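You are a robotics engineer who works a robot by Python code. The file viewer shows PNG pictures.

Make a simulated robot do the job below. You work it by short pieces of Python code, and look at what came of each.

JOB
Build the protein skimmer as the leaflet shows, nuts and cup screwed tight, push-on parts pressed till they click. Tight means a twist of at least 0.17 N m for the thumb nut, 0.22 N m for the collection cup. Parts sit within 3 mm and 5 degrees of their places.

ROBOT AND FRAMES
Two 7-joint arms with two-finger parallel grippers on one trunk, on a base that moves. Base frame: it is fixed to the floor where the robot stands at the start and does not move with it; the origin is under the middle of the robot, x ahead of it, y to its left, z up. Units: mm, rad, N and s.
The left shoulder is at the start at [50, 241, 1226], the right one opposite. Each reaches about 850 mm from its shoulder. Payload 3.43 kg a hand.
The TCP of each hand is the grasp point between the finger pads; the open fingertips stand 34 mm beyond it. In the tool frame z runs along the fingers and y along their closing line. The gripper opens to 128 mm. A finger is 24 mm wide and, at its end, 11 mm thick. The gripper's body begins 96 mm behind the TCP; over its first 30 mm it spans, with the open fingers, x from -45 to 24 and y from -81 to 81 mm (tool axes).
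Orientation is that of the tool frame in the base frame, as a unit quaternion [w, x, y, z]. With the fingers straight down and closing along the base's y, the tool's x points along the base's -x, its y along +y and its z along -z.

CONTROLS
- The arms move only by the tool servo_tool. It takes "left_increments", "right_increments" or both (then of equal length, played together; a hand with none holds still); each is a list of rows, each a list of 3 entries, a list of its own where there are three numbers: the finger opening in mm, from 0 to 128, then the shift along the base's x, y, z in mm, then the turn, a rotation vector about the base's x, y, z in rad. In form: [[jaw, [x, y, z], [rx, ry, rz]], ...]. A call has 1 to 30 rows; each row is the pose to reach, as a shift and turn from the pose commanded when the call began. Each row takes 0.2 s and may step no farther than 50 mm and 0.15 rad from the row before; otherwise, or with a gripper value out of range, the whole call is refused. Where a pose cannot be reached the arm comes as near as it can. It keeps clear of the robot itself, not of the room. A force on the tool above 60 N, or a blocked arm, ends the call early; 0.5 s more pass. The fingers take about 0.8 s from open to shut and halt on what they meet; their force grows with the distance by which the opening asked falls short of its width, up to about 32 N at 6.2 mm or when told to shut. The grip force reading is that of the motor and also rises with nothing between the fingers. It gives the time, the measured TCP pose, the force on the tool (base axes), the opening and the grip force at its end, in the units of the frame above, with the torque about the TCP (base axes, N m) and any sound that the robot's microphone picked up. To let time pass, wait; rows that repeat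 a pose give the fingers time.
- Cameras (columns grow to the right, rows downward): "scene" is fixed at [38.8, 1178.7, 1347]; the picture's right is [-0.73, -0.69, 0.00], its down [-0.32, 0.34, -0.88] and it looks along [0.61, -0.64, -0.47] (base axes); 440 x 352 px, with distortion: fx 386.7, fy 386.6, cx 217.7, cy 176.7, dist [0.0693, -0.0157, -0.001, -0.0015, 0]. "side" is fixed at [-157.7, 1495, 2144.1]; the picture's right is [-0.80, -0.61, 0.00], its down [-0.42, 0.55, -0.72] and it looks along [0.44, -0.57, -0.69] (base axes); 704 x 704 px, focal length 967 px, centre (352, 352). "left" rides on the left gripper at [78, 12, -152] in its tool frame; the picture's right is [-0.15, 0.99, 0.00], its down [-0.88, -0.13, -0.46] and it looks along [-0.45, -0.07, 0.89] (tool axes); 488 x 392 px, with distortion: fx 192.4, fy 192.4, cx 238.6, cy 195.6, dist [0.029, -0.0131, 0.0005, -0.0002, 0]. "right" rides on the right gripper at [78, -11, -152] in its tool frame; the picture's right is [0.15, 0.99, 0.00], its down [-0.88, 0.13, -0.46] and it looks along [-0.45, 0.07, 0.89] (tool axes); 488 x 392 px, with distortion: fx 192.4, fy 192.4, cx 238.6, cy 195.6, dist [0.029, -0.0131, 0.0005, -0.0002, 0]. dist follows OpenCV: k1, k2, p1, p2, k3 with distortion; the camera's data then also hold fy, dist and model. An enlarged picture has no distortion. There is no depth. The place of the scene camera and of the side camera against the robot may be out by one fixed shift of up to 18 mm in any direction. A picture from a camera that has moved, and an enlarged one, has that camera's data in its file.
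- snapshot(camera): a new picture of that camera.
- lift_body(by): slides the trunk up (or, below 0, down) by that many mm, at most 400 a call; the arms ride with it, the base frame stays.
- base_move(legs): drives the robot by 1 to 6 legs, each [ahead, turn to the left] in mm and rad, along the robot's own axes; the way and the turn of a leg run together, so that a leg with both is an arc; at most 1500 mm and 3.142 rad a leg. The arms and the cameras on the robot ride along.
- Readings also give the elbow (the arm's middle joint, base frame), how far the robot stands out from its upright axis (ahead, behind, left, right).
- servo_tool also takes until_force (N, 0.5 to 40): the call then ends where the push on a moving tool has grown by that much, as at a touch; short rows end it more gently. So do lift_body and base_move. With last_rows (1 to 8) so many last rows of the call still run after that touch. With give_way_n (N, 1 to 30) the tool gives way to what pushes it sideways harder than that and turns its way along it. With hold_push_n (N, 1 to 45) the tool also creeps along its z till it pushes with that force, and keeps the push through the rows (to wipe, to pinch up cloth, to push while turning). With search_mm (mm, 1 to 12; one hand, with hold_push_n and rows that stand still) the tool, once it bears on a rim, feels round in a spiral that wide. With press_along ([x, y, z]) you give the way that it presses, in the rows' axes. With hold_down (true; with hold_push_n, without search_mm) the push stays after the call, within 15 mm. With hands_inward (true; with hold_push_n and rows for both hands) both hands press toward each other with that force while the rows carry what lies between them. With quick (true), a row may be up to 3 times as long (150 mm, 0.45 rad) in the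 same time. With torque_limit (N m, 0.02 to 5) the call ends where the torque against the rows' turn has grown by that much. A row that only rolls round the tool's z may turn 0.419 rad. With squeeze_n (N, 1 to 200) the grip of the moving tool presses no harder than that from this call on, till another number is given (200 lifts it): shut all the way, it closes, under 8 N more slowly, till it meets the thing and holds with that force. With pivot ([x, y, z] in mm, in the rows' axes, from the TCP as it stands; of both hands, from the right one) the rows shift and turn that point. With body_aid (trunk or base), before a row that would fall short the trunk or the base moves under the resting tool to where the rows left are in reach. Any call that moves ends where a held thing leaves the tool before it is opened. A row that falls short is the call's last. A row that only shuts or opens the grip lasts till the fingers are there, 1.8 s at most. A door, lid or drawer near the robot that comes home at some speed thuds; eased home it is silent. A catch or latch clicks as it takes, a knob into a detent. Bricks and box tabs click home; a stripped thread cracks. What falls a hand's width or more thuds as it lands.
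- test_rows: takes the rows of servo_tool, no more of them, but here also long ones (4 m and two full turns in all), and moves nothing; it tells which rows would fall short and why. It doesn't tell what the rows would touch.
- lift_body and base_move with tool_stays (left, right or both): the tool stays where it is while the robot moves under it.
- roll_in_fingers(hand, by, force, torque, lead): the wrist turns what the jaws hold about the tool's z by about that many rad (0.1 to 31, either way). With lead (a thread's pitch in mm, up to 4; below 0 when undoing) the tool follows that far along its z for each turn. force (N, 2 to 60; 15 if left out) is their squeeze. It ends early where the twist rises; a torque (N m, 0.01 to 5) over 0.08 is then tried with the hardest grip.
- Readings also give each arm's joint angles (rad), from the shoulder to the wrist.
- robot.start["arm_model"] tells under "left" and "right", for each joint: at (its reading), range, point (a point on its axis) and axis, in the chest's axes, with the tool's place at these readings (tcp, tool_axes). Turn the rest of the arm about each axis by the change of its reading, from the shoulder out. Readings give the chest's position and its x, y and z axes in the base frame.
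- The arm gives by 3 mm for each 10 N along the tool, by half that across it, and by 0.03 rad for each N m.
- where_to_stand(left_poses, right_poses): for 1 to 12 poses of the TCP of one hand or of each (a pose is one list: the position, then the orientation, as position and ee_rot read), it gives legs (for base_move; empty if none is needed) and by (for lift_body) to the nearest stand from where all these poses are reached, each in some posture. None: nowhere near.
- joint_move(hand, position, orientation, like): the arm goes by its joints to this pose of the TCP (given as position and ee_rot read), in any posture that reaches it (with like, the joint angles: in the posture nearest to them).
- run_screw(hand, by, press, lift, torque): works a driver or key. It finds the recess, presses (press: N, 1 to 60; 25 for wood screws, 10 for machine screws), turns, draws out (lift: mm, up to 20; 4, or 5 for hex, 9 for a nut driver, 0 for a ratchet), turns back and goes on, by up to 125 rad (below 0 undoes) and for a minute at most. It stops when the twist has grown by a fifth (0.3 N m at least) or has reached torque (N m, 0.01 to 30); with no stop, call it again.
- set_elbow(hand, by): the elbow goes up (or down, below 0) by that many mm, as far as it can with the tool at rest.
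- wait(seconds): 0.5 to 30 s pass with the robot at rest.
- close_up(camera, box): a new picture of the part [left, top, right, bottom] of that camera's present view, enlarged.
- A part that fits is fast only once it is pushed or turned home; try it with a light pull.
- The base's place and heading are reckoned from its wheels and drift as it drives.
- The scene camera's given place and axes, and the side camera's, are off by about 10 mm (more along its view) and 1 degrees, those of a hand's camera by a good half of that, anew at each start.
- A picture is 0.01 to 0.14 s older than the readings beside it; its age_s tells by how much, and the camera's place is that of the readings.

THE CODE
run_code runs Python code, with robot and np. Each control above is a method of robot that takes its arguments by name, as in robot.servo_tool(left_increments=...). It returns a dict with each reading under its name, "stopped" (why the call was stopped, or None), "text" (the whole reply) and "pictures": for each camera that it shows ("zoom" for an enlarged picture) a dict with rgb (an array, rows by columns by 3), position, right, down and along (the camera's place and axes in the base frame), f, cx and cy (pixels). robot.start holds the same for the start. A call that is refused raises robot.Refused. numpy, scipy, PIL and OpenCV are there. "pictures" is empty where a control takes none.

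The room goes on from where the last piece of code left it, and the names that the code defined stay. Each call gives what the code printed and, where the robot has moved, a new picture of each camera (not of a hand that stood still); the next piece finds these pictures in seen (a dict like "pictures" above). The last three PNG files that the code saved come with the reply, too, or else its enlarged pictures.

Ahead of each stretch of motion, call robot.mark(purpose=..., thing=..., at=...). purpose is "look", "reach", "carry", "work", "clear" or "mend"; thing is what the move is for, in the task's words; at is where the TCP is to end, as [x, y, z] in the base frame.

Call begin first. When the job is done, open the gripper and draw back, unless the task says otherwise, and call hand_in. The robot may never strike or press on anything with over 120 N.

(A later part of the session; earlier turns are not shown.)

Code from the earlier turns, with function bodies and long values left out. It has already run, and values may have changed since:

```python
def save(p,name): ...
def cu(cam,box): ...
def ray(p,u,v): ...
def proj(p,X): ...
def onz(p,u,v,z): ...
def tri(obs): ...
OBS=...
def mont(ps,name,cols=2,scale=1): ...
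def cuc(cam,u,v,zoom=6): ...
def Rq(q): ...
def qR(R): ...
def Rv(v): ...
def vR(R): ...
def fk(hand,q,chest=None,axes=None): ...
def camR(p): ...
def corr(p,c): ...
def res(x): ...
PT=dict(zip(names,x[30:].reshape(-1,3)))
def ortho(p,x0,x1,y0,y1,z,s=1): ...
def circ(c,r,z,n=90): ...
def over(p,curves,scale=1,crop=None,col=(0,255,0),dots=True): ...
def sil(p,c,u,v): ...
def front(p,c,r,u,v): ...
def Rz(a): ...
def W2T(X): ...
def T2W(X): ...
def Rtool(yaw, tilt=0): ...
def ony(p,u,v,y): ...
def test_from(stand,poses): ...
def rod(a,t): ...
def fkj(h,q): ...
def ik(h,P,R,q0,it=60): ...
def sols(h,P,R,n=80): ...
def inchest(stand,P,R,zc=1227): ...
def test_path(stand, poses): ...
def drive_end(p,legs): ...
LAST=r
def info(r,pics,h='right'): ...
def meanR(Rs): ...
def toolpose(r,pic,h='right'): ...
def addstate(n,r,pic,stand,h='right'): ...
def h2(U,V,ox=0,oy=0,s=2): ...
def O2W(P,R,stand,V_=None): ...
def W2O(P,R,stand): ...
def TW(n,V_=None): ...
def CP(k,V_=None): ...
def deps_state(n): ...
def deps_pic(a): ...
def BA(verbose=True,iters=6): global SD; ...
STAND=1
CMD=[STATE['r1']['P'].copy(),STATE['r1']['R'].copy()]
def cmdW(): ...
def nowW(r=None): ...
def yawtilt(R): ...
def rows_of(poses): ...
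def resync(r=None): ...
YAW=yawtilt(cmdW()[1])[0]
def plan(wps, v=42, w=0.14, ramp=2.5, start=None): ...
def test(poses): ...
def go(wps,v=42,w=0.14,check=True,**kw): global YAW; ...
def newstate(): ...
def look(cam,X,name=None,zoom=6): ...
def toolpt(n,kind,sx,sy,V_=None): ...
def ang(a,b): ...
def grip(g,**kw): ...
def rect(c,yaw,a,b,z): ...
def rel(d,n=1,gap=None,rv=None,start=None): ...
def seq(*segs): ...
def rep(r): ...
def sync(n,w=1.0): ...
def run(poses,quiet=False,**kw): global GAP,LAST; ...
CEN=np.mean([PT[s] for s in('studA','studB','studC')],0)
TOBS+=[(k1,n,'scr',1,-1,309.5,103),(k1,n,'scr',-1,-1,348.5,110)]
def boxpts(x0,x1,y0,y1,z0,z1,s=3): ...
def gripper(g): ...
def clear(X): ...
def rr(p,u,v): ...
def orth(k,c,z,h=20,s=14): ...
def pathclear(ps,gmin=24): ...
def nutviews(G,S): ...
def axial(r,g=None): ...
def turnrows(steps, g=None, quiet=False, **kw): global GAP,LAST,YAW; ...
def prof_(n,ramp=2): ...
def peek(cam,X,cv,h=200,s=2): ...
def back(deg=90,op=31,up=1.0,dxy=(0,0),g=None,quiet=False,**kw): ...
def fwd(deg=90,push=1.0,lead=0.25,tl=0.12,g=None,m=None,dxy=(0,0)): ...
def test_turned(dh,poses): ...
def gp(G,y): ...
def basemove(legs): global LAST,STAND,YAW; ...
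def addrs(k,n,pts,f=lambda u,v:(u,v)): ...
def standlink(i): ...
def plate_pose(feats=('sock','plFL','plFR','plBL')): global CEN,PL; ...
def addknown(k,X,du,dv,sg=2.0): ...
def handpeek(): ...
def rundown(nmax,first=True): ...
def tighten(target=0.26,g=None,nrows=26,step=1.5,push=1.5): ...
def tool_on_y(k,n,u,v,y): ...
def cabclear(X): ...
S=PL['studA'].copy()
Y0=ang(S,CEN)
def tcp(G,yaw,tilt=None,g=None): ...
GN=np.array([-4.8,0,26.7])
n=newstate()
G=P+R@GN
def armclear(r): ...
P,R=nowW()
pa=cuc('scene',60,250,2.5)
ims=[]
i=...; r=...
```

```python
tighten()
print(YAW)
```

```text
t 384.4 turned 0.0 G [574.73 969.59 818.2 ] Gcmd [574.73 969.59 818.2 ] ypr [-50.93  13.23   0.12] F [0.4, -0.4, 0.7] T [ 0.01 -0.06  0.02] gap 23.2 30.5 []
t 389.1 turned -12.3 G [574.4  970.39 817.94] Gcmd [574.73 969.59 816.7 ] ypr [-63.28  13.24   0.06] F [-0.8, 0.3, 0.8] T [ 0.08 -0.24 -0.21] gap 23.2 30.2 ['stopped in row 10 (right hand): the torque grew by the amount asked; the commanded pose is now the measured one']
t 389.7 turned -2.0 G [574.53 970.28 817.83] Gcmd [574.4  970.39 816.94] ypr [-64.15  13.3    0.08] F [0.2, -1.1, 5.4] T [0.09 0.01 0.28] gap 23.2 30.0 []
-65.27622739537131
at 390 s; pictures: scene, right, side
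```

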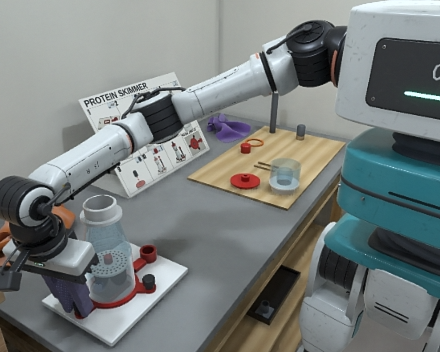

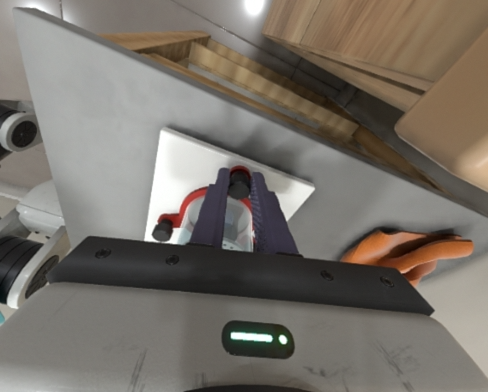

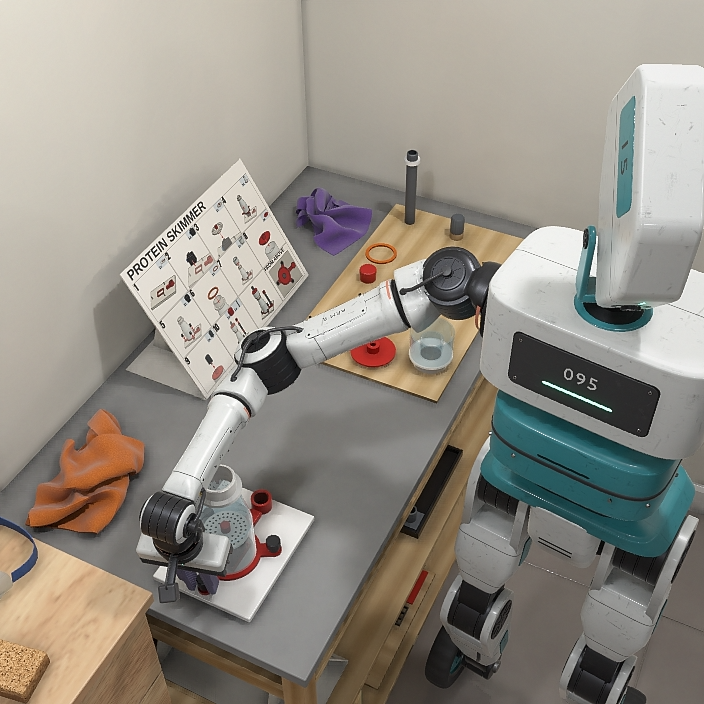

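```python
robot.mark(purpose='clear',thing='thumb nut',at=[580,950,1060])
turnrows([(36,[0,0,0],0)]); resync()
P=cmdW()[0]
wps=[(P+[-2,5,60],YAW,12,38),(P+[0,-2,150],-68,6,50),([580,945,1060],-72,0,70)]
ps=plan(wps,46); print(pathclear(ps),[round(cabclear(P_+gripper(24)[1]@R.T)) for g,P_,R in ps])
go(wps,v=46)
RG=PT['ring']
robot.mark(purpose='reach',thing='seal ring',at=[float(RG[0]),float(RG[1]),823])
basemove([[0,float(np.radians(-40))]])
n=newstate(); P,R=TW(n)
k=look('right',PT['lid'],'a',3); k1=look('side',P+[0,0,70],'a',5); k2=look('scene',P+[0,0,70],'a',3.3)
def rspts(n): return np.array([toolpt(n,kk,1,b) for kk in('rs1','rs2') for b in(-1,1)])
cv=[np.array([PT[a] for a in('lid','cap','ring','cup','trayFL','trayBL')]),rspts(n)]
mont([over(CP(k),cv,2)],'a.png',1); mont([over(CP(k1),cv,1),over(CP(k2),cv,2)],'b.png')
plate_pose()
```

```text
t 390.9 turned 0.0 G [574.38 970.03 817.66] Gcmd [574.4  970.39 816.94] ypr [-64.32  13.31   0.  ] F [0.7, -0.4, -0.1] T [-0.02  0.03  0.  ] gap 35.9 0.0 []
[21.2, 24.6, 28.9, 34.9, 30.0, 31.3, 38.5] [37, 50, 87, 131, 177, 214, 233]
t 392.9 P [ 579.97  944.19 1059.44] ypr [-72.71  -0.03  -0.13] dcmd [-0.03 -0.81 -0.56] F [-0.4, -0.5, -0.5] T [0.0, -0.02, -0.02] gap 70.0 0.1 q [ 1.26  1.19 -0.94  1.62 -1.67  1.92  0.15] elbz 1195.1 chz 1223.8 | []
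t 395.4 P [ 791.52  585.34 1058.83] ypr [-111.55    0.05   -0.16] dcmd [-1.16 -1.72 -1.17] F [-0.5, -0.7, 0.2] T [0.01, 0.0, -0.02] gap 70.0 0.1 q [ 1.26  1.19 -0.94  1.62 -1.67  1.92  0.15] elbz 1197.1 chz 1223.8 | []
[180.1, 471.3, 0.946]
sock side [-0.5  -1.25] 0.98; sock scene [-0.75 -1.  ] 0.85; plFL side [ 0.12 -0.75] 0.99; plFL scene [-0.   -0.75] 0.96; plFR side [-0.62 -0.88] 0.98; plFR scene [-0.75 -0.88] 0.95; plBL side [ 0.25 -1.38] 0.6; plBL scene [-0.   -1.25] 0.54; 
rot -0.19687079935432122 CEN [588.68 896.92 809.58] {'studA': array([573.44, 969.41, 809.6 ]), 'studB': array([658.91, 873.57, 809.55]), 'studC': array([533.68, 847.77, 809.58]), 'sock': array([609.63, 791.69, 819.31])}
at 395 s; pictures: scene, right, left, side, a.png, b.png
```

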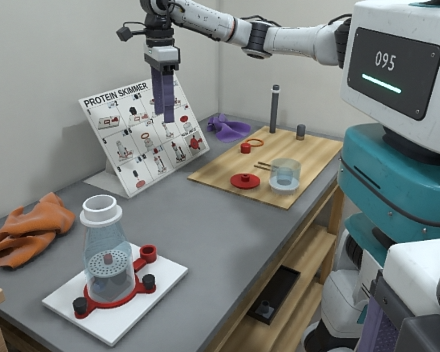

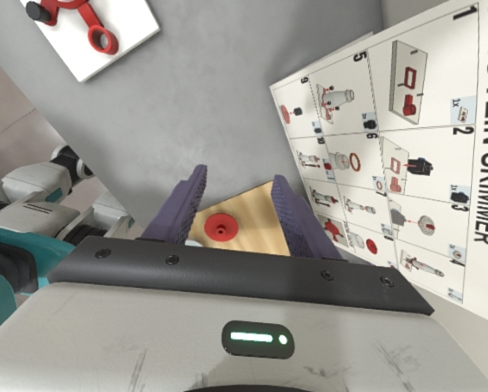

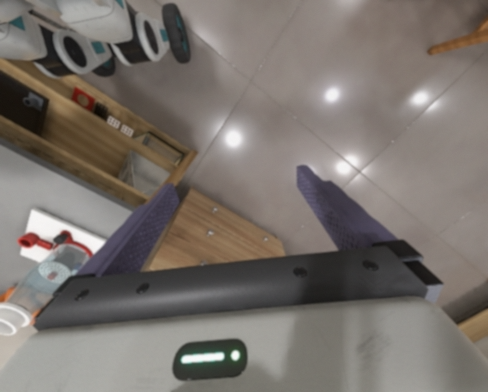

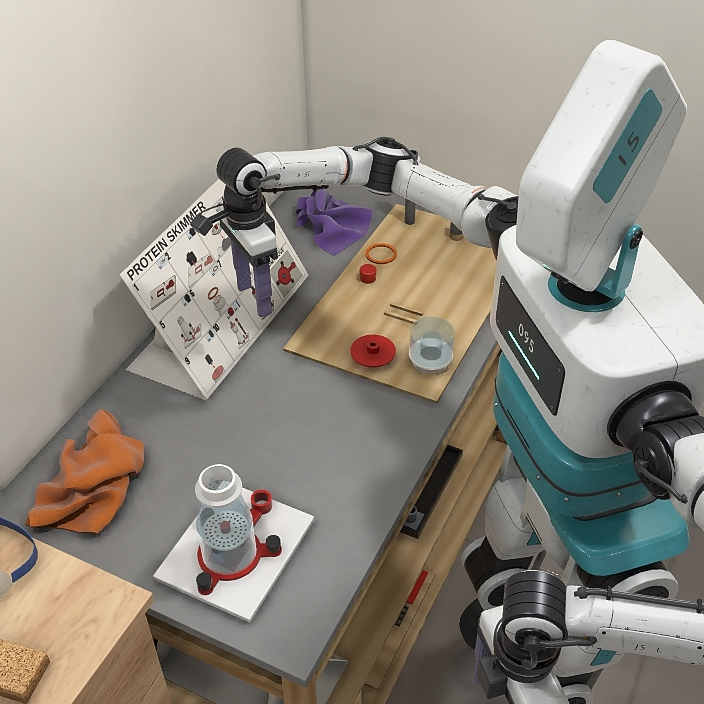

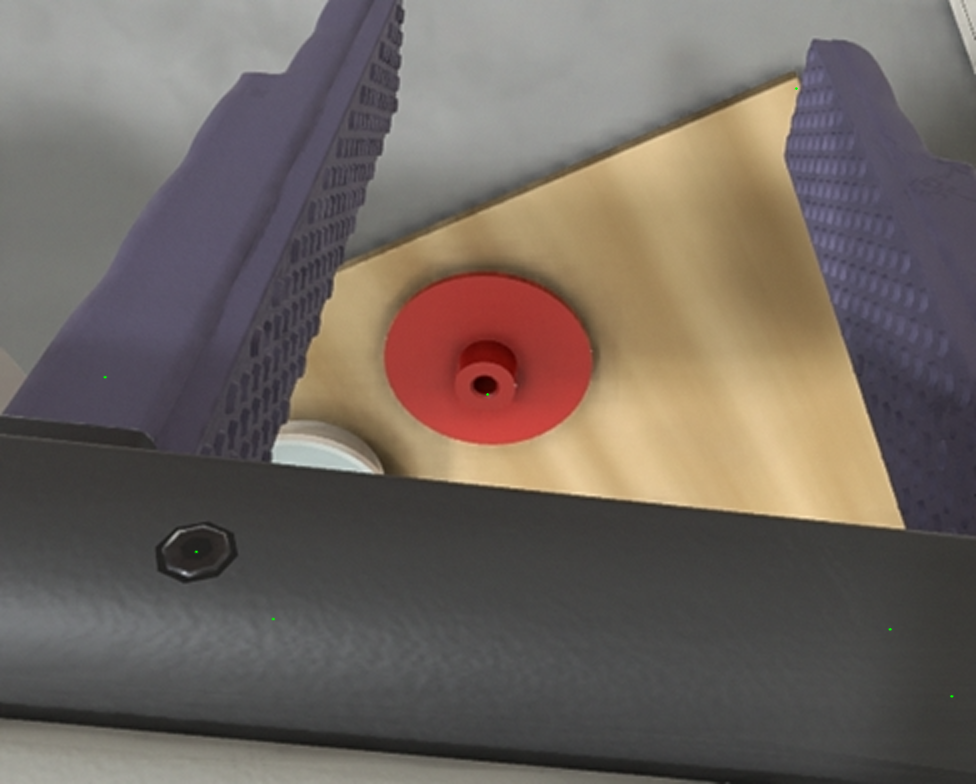

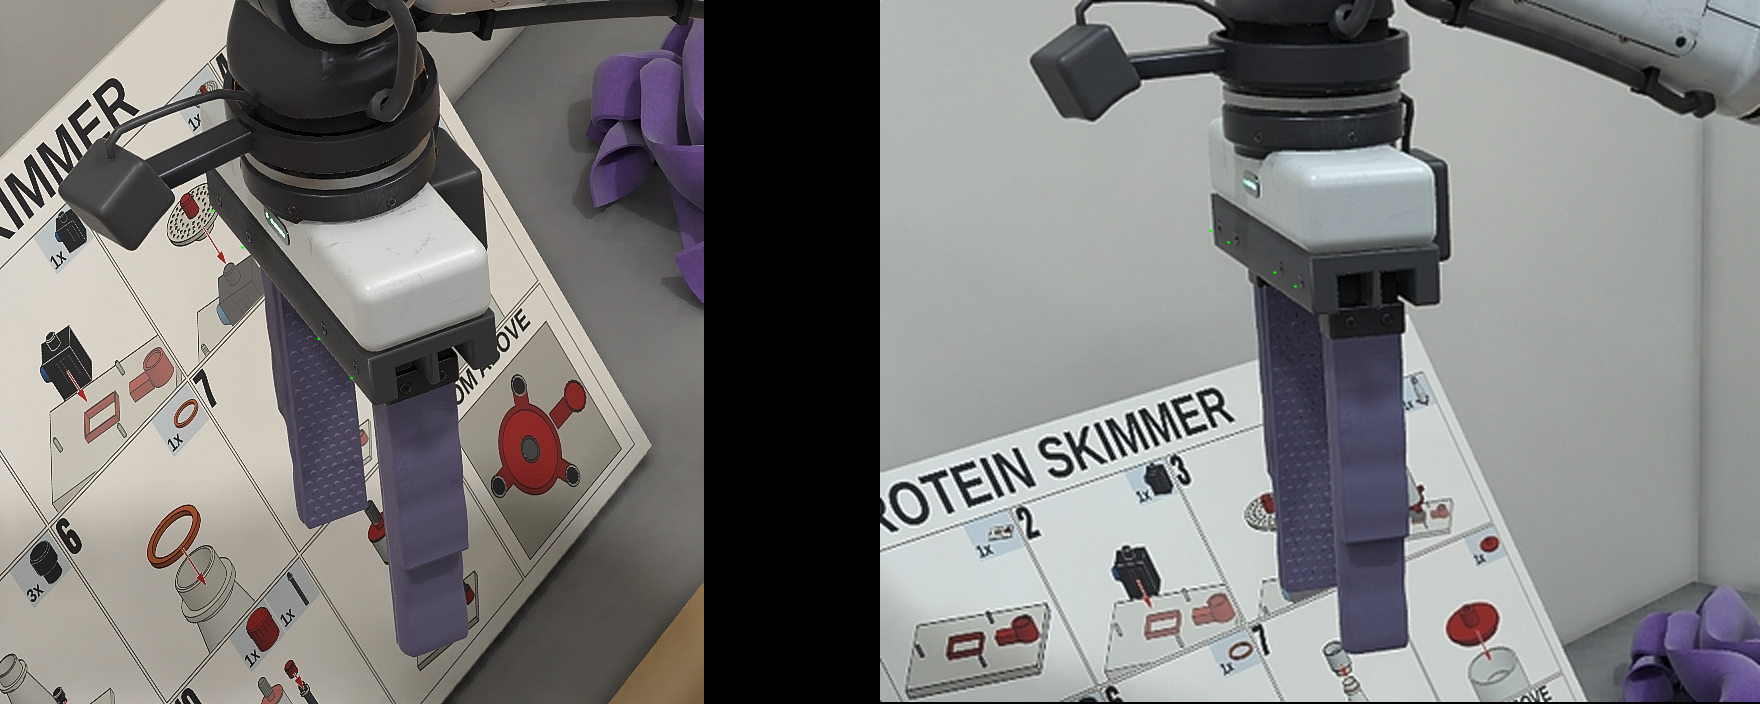

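```python
addrs(k1,n,[(217,201),(247.5,238),(323,329),(356,368)])
addrs(k2,n,[(1219,228),(1236.5,240),(1282,270),(1302,283.5)],lambda u,v:h2(u,v,880))
TOBS+=[(k1,n,'scr',1,-1,406,387),(k1,n,'scr',-1,-1,443.5,377),(k2,n,'scr',1,-1,*h2(1351,321.5,880)),(k2,n,'scr',-1,-1,*h2(1386,319,880))]
OBS['lid']+=[(k,*h2(484.5,385.5))]
standlink(3); BA(('stand',n),4)
ks_=look('right',PL['sock'],'s',4)
la=cuc('right',375,150,2.6); lb=cuc('right',345,205,3.5)
mont([over(CP(ks_),[circ(PL['sock'],18,819.3,40),PL['sock']],2)],'a.png',1)
mont([np.rot90(la['rgb']).copy(),np.rot90(lb['rgb']).copy()],'b.png',2,2)
```

```text
cost 79.0 bad []
('stand', 1) [-3.03 -3.95  8.1 ] +- [0.51 0.71 1.12]
('stand', 2) [-2.74 -4.05 18.7 ] +- [0.61 0.96 1.66]
('stand', 3) [-1.91 -5.33 13.21] +- [0.87 1.85 3.11]
('st', 'r33') [ 0.02 -0.04  0.17 -0.09  0.34  0.12] +- [0.49 0.5  0.39 1.07 1.11 1.17]
at 395 s; pictures: a.png, b.png
```

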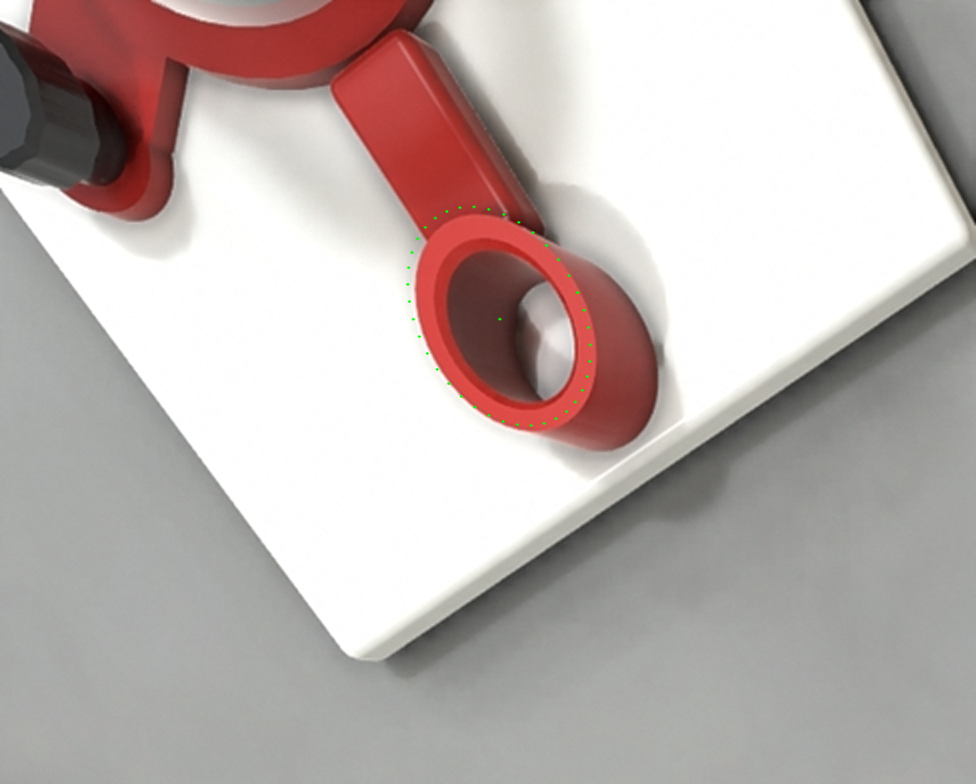

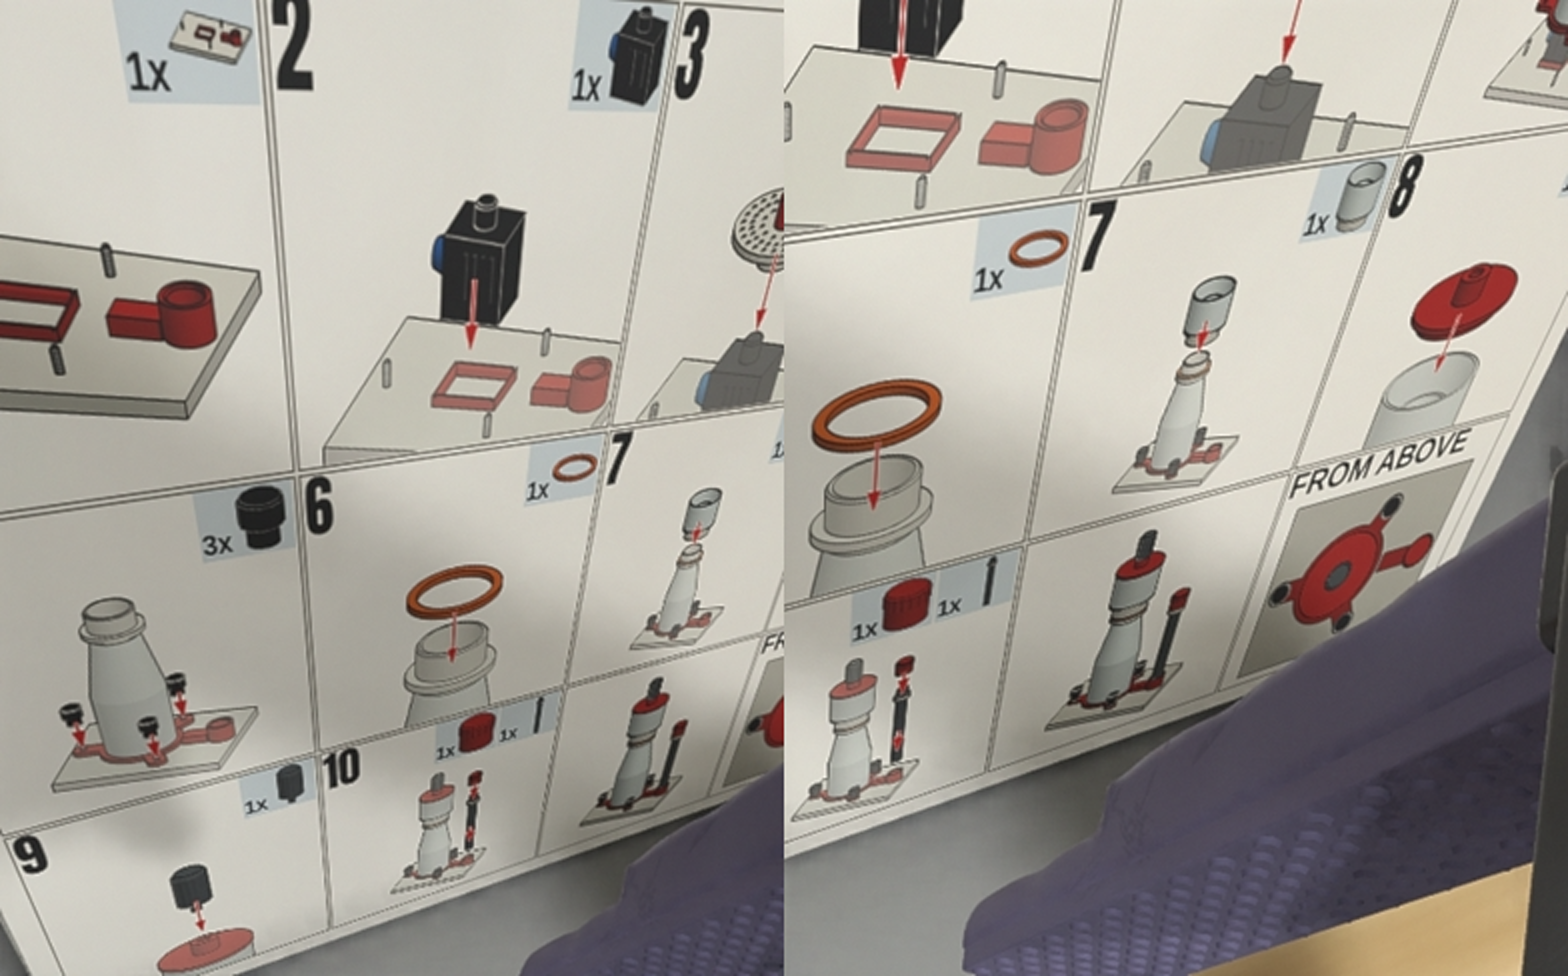

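```python
addknown(ks_,PL['sock'],3.2,2.8,1.5); BA(('stand',),3)
CMD[1]=W2O(*TW(n),STAND)[1]; sync(n,0.7); RG=PT['ring']
go([([850,260,930],-85,0,88),([RG[0],RG[1],842],-78,0,88)],v=46)
n=newstate(); P,R=TW(n); print(P,RG,yawtilt(R))
k=look('right',RG,'a',2.6); k1=look('side',RG,'a'); k2=look('scene',RG,'a')
tp=np.array([toolpt(n,'tip',a,b) for a in(-1,1) for b in(-1,1)])
cv=[circ(RG,35.5,792.6),circ(RG,28.4,792.6),tp,PT['cap']]
mont([over(CP(k),cv,2)],'a.png',1); mont([over(CP(k1),cv,1),over(CP(k2),cv,2)],'b.png')
```

```text
cost 80.4 bad []
('stand', 1) [-3.15 -3.75  8.22] +- [0.48 0.65 1.09]
('stand', 2) [-2.82 -3.78 18.45] +- [0.6  0.92 1.65]
('stand', 3) [-2.23 -4.79 13.2 ] +- [0.81 1.44 2.45]
t 398.6 P [868.77  96.6  842.62] ypr [-78.19  -0.04   0.29] dcmd [0.56 0.78 0.62] F [-0.3, -0.2, -0.3] T [-0.03, 0.01, -0.02] gap 87.0 0.0 q [ 1.13  1.83 -2.03  0.99 -0.87  0.94 -1.92] elbz 1242.9 chz 1225.4 | []
[868.36  96.14 843.04] [868.21  95.83 792.92] (np.float64(-78.18), np.float64(0.01), np.float64(0.35))
at 399 s; pictures: scene, right, side, a.png, b.png
```

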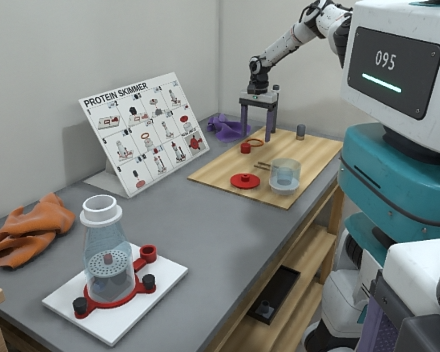

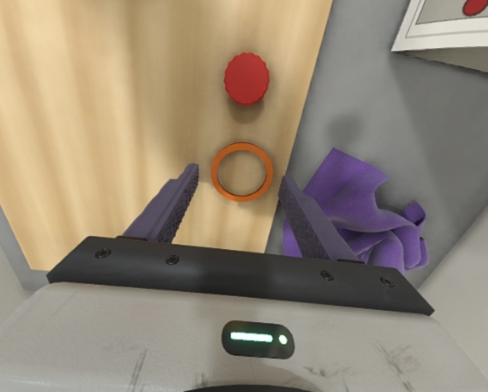

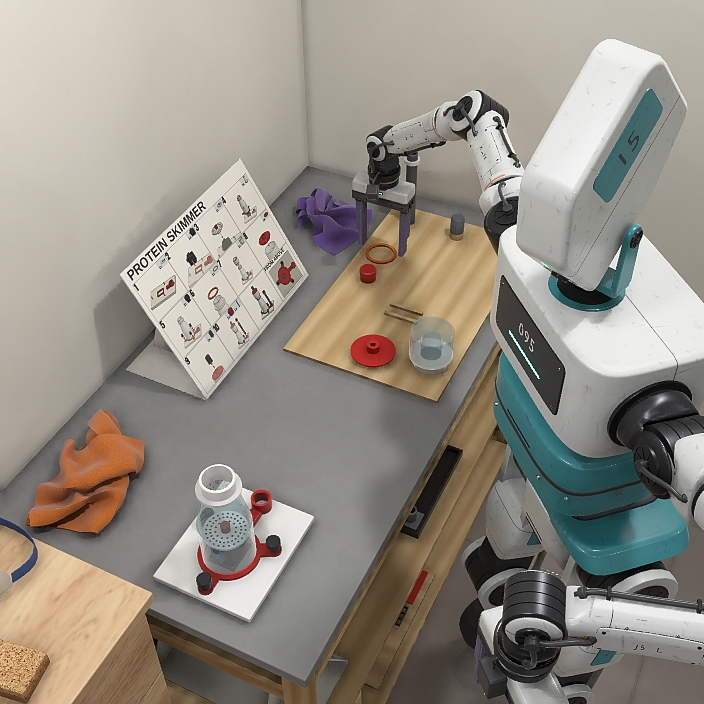

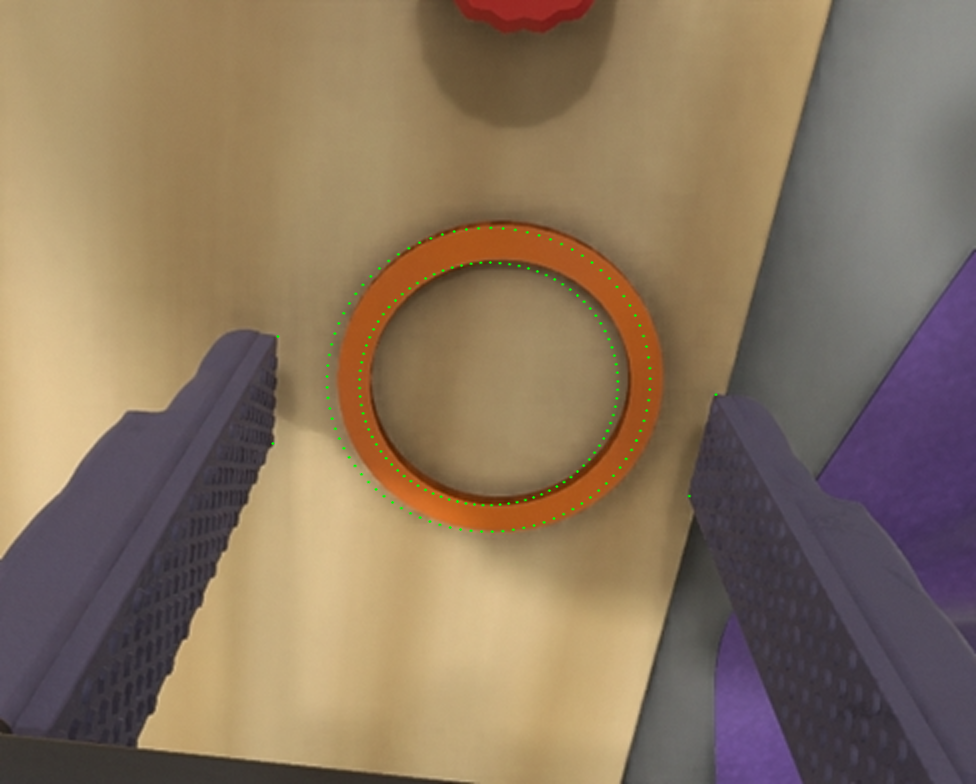

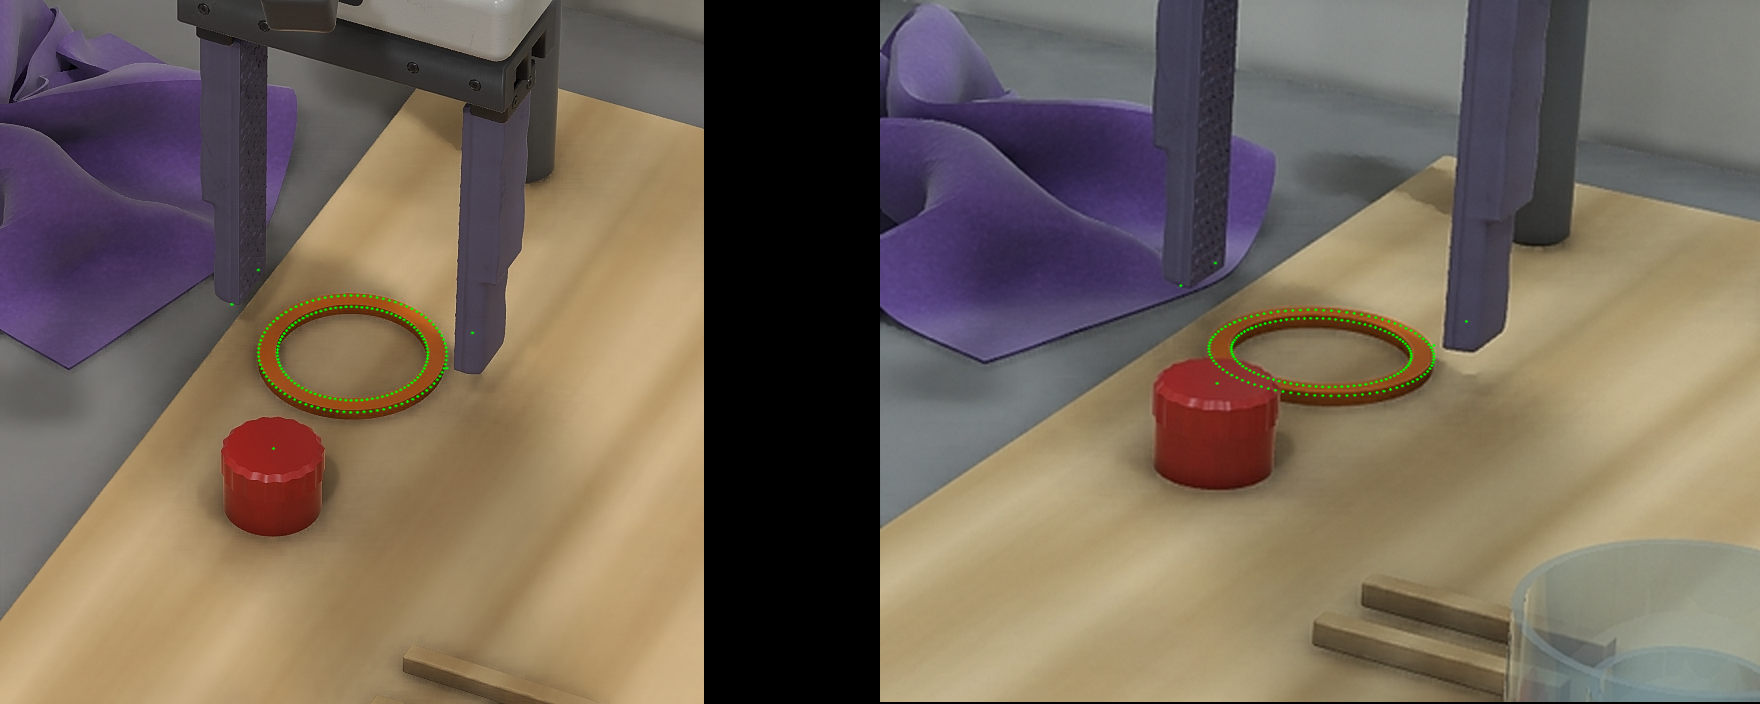

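```python
u,v=proj(CP(k),[RG[0],RG[1],792.6]); OBS['ring']+=[(k,u+5.5,v-1.0)]
addrs(k1,n,[(204,9),(264,25.5),(413,68),(475,85)])
BA(('stand',n,'ring'),3); RG=PT['ring']; sync(n,0.7)
ps=plan([([RG[0],RG[1],828],-78,0,84)],v=8); 
ps+=rel([0,0,-8],6,84,None,ps[-1][1:])
r=run(ps,until_force=2.5)
```

```text
cost 84.8 bad []
('pt', 'ring') [867.8   96.35 793.47] +- [0.71 0.78 0.95]
('stand', 1) [-3.35 -3.9   8.47] +- [0.47 0.64 1.08]
('stand', 2) [-3.1  -3.56 17.89] +- [0.58 0.91 1.62]
('stand', 3) [-3.18 -3.17  9.68] +- [0.59 1.04 1.53]
('st', 'r34') [-0.28 -0.22 -0.12  0.05 -0.28  0.06] +- [0.47 0.44 0.41 1.16 1.15 1.19]
t 400.9 P [867.7   97.55 823.44] ypr [-77.99   0.09   0.22] dcmd [-0.1   1.2  -0.01] F [0.1, 0.1, -0.1] T [0.0, 0.02, -0.01] gap 83.9 0.1 q [ 1.15  1.77 -2.13  0.94 -0.79  0.9  -1.96] elbz 1233.1 chz 1225.3 | ["stopped in row 9 (right hand): the force on the tool changed by as much as was asked; the commanded pose now lies on the row's line, as far along as the tool got"]
at 401 s; pictures: scene, right, side
```

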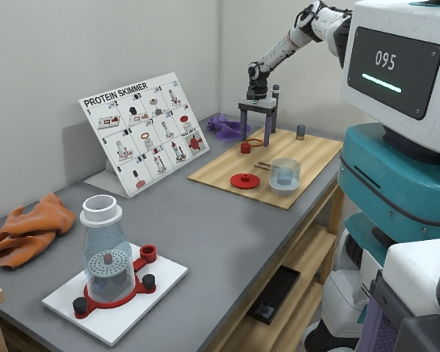

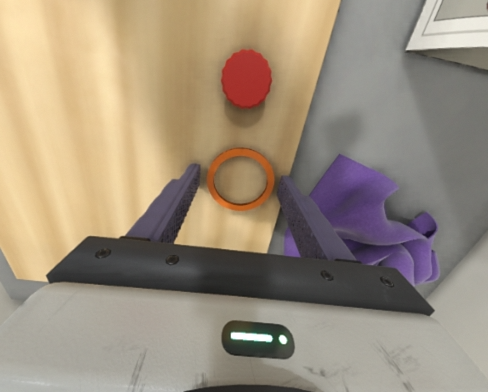

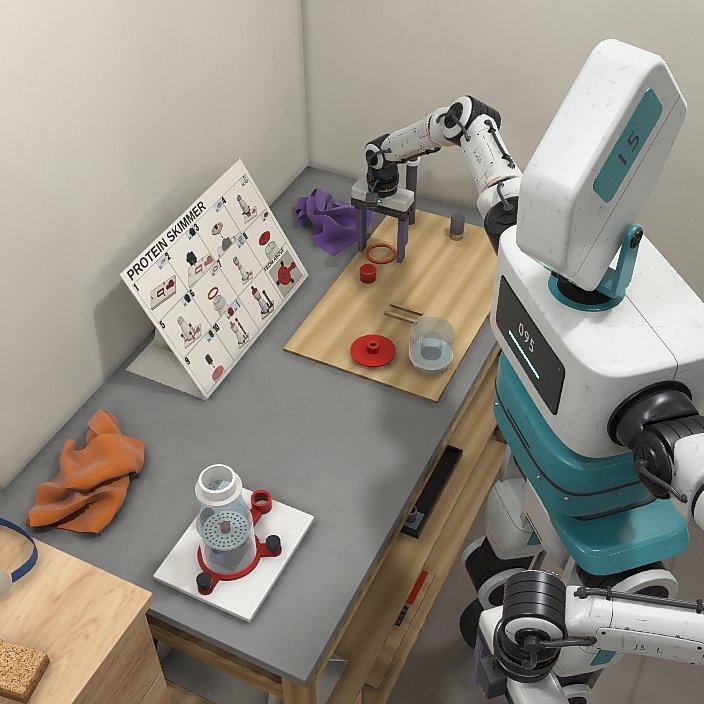

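```python
grip(0,squeeze_n=16)
n=newstate(); P,R=TW(n); print(P,RG,yawtilt(R),R.T@(RG-P))
k=look('right',RG,'a',3.5); k2=look('scene',RG,'a')
cv=[circ(RG,35.5,793.2),circ(RG,28.4,793.2)]
mont([over(CP(k),cv,2),over(CP(k2),cv,2)],'a.png')
plate_pose()
NK=np.r_[CEN[:2],991.5]
ka=look('side',NK,'n'); kb=look('scene',NK,'n',4.5); cv=[circ(NK,28,990.5),circ(NK,36,971)]
mont([over(CP(ka),cv,2,(NK,400)),over(CP(kb),cv,2)],'b.png')
```

```text
t 402.1 P [867.76  97.15 823.51] ypr [-78.05  -0.1   -0.23] dcmd [-0.05  0.8   0.06] F [0.1, -0.3, 1.0] T [-0.01, -0.01, -0.02] gap 69.8 14.9 q [ 1.15  1.76 -2.14  0.93 -0.78  0.91 -1.97] elbz 1233.1 chz 1225.3 | []
[867.1   97.01 823.47] [867.8   96.35 793.47] (np.float64(-78.08), np.float64(-0.06), np.float64(-0.2)) [-0.82  0.65 29.99]
sock side [-0.5  -1.25] 0.98; sock scene [-0.75 -1.  ] 0.85; plFL side [ 0.12 -0.75] 0.99; plFL scene [-0.   -0.75] 0.96; plFR side [-0.62 -0.88] 0.98; plFR scene [-0.75 -0.88] 0.95; plBL side [ 0.25 -1.38] 0.59; plBL scene [-0.   -1.25] 0.54; 
rot -0.1968496491335735 CEN [588.18 897.14 810.  ] {'studA': array([572.9 , 969.63, 810.03]), 'studB': array([658.43, 873.84, 809.98]), 'studC': array([533.21, 847.96, 810.  ]), 'sock': array([609.21, 791.92, 819.72])}
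at 402 s; pictures: scene, right, side, a.png, b.png
```

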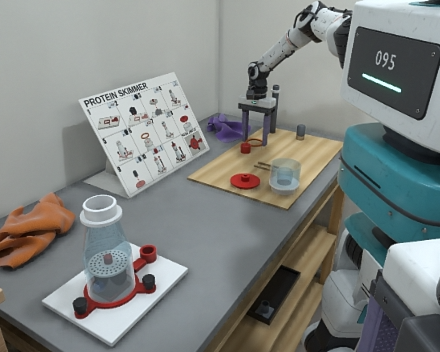

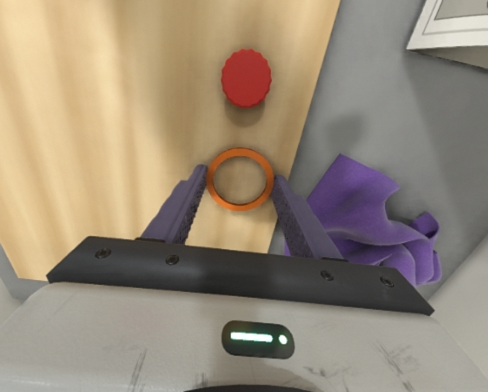

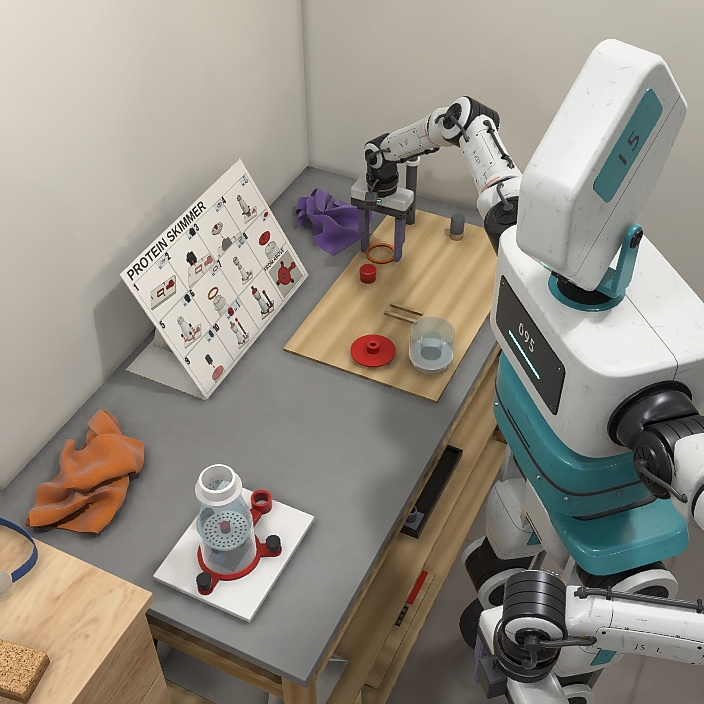

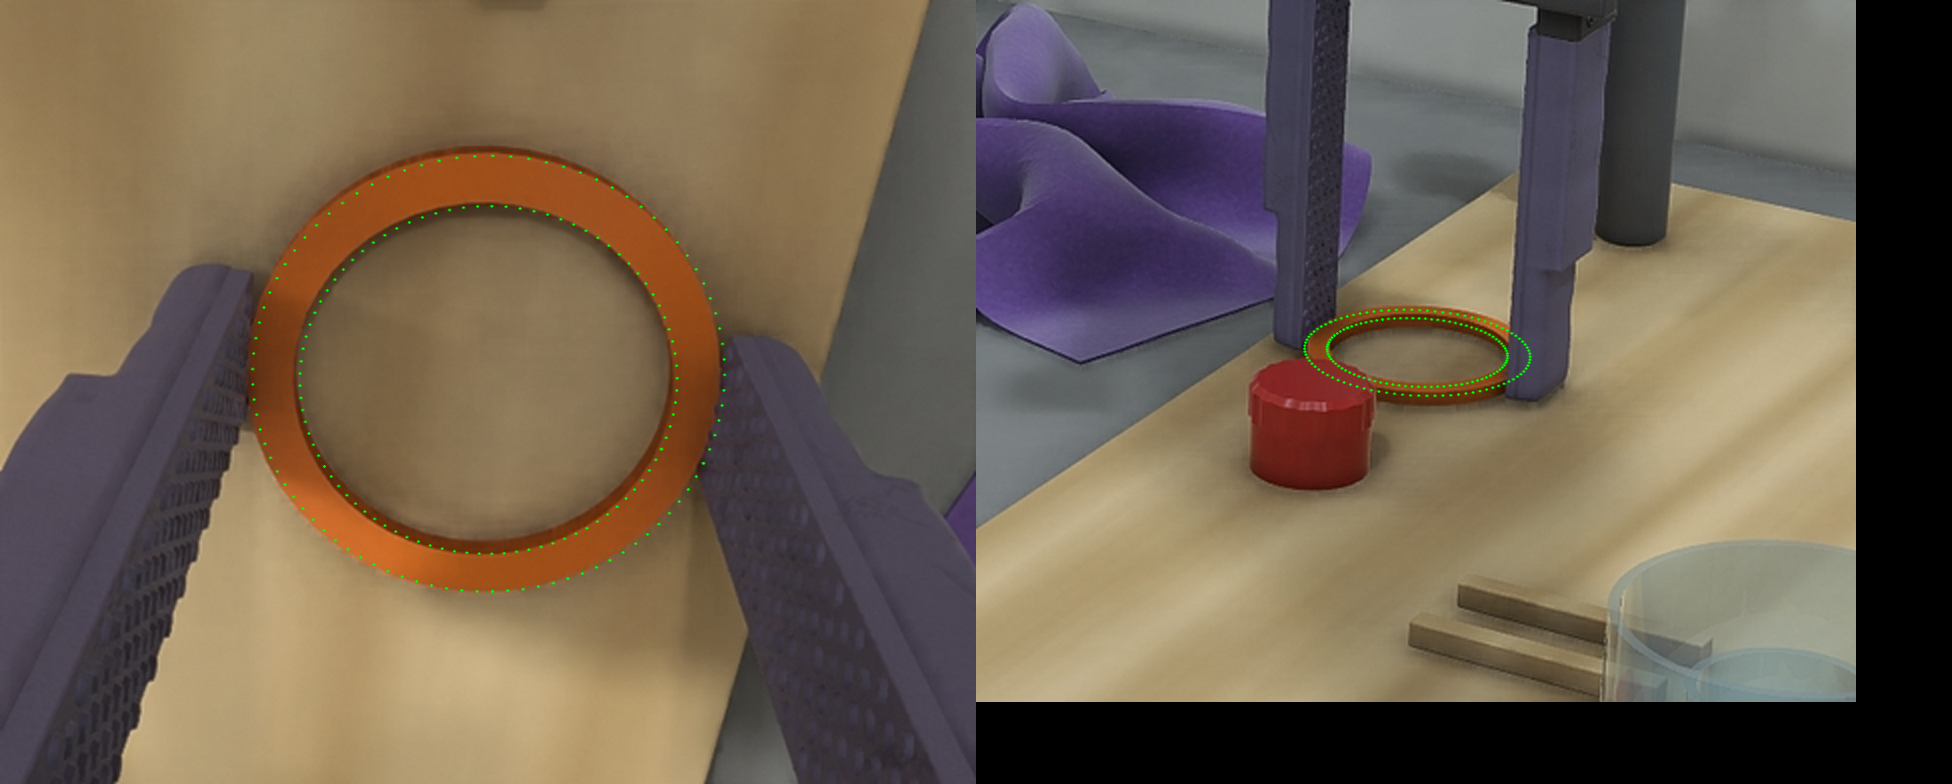

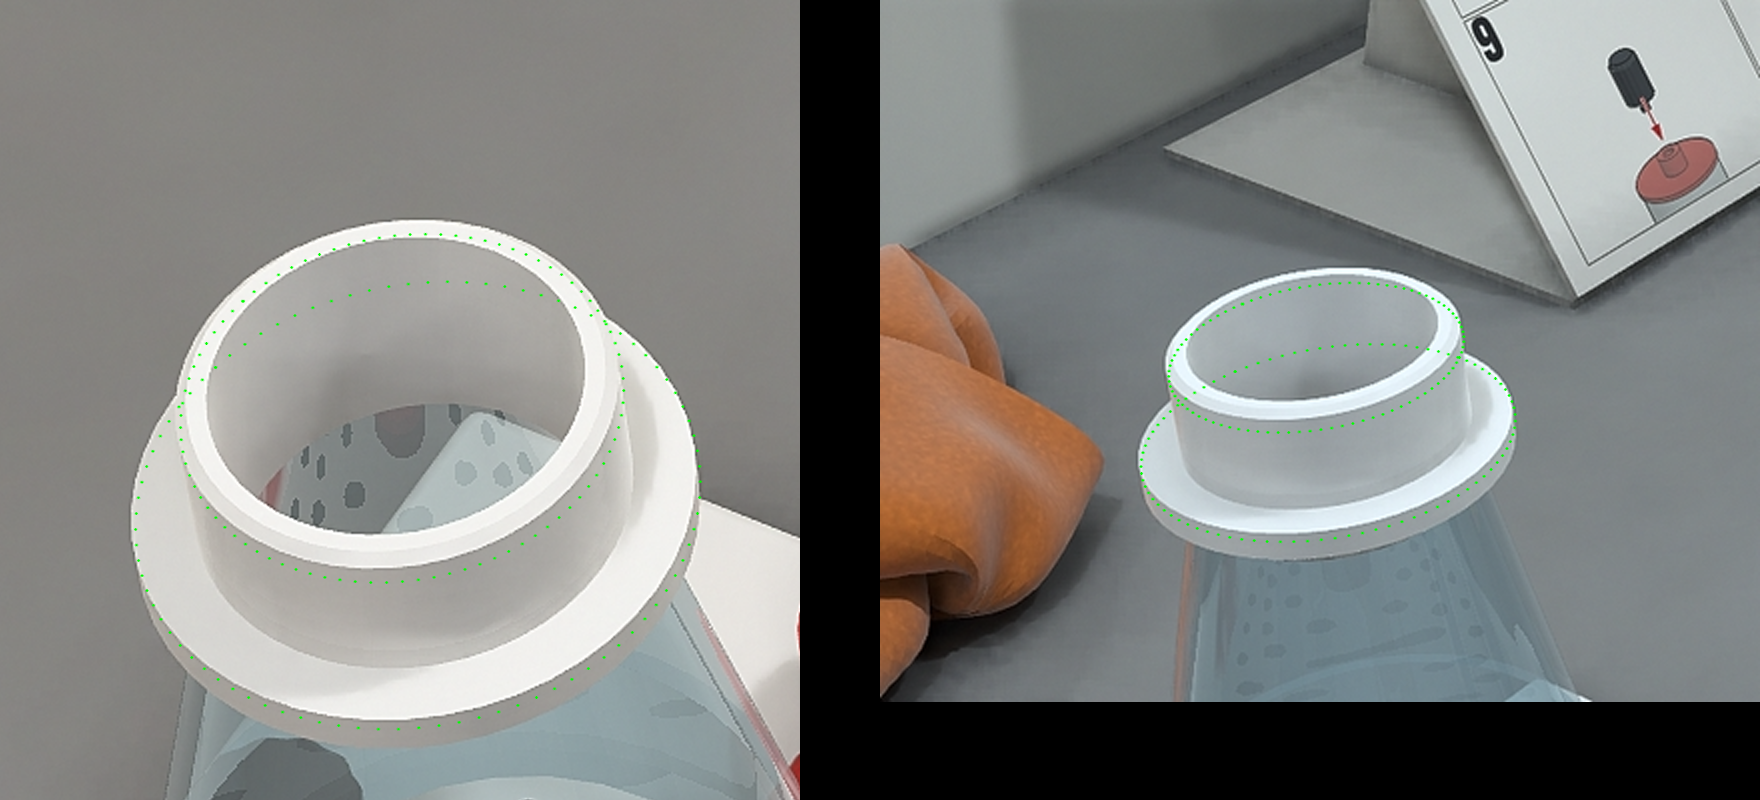

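```python
NK=np.r_[CEN[:2],994.5]
robot.mark(purpose='carry',thing='seal ring',at=[float(NK[0]),float(NK[1]),1007])
P=cmdW()[0]
go([(P+[0,3,55],-78,0,0),([790,420,985],-78,0,0),([NK[0]+30,NK[1]-70,1055],-78,0,0),([NK[0],NK[1],1035],-78,0,0)],v=44)
n=newstate(); P,R=TW(n); print(P,NK,yawtilt(R))
c=P+R@[-.3,0,30]
k=look('right',c,'a',3.5); k1=look('side',c,'a'); k2=look('scene',c,'a',4.5)
cv=[circ(NK,35.5,c[2]),circ(NK,24,994.5,50)]
mont([over(CP(k),cv,2)],'a.png',1); mont([over(CP(k1),cv,2,(NK,400)),over(CP(k2),cv,2)],'b.png')
```

```text
t 407.2 P [ 587.63  897.71 1033.45] ypr [-78.01  -0.1   -0.24] dcmd [-0.55  0.57 -1.55] F [-0.2, 0.1, 0.3] T [-0.03, -0.03, 0.01] gap 69.8 15.1 q [ 1.55  0.18 -1.35  0.94 -1.71  1.73 -0.07] elbz 1224.3 chz 1225.2 | []
[ 587.02  897.43 1033.82] [588.18 897.14 994.5 ] (np.float64(-78.01), np.float64(-0.08), np.float64(-0.17))
at 407 s; pictures: scene, right, side, a.png, b.png
```

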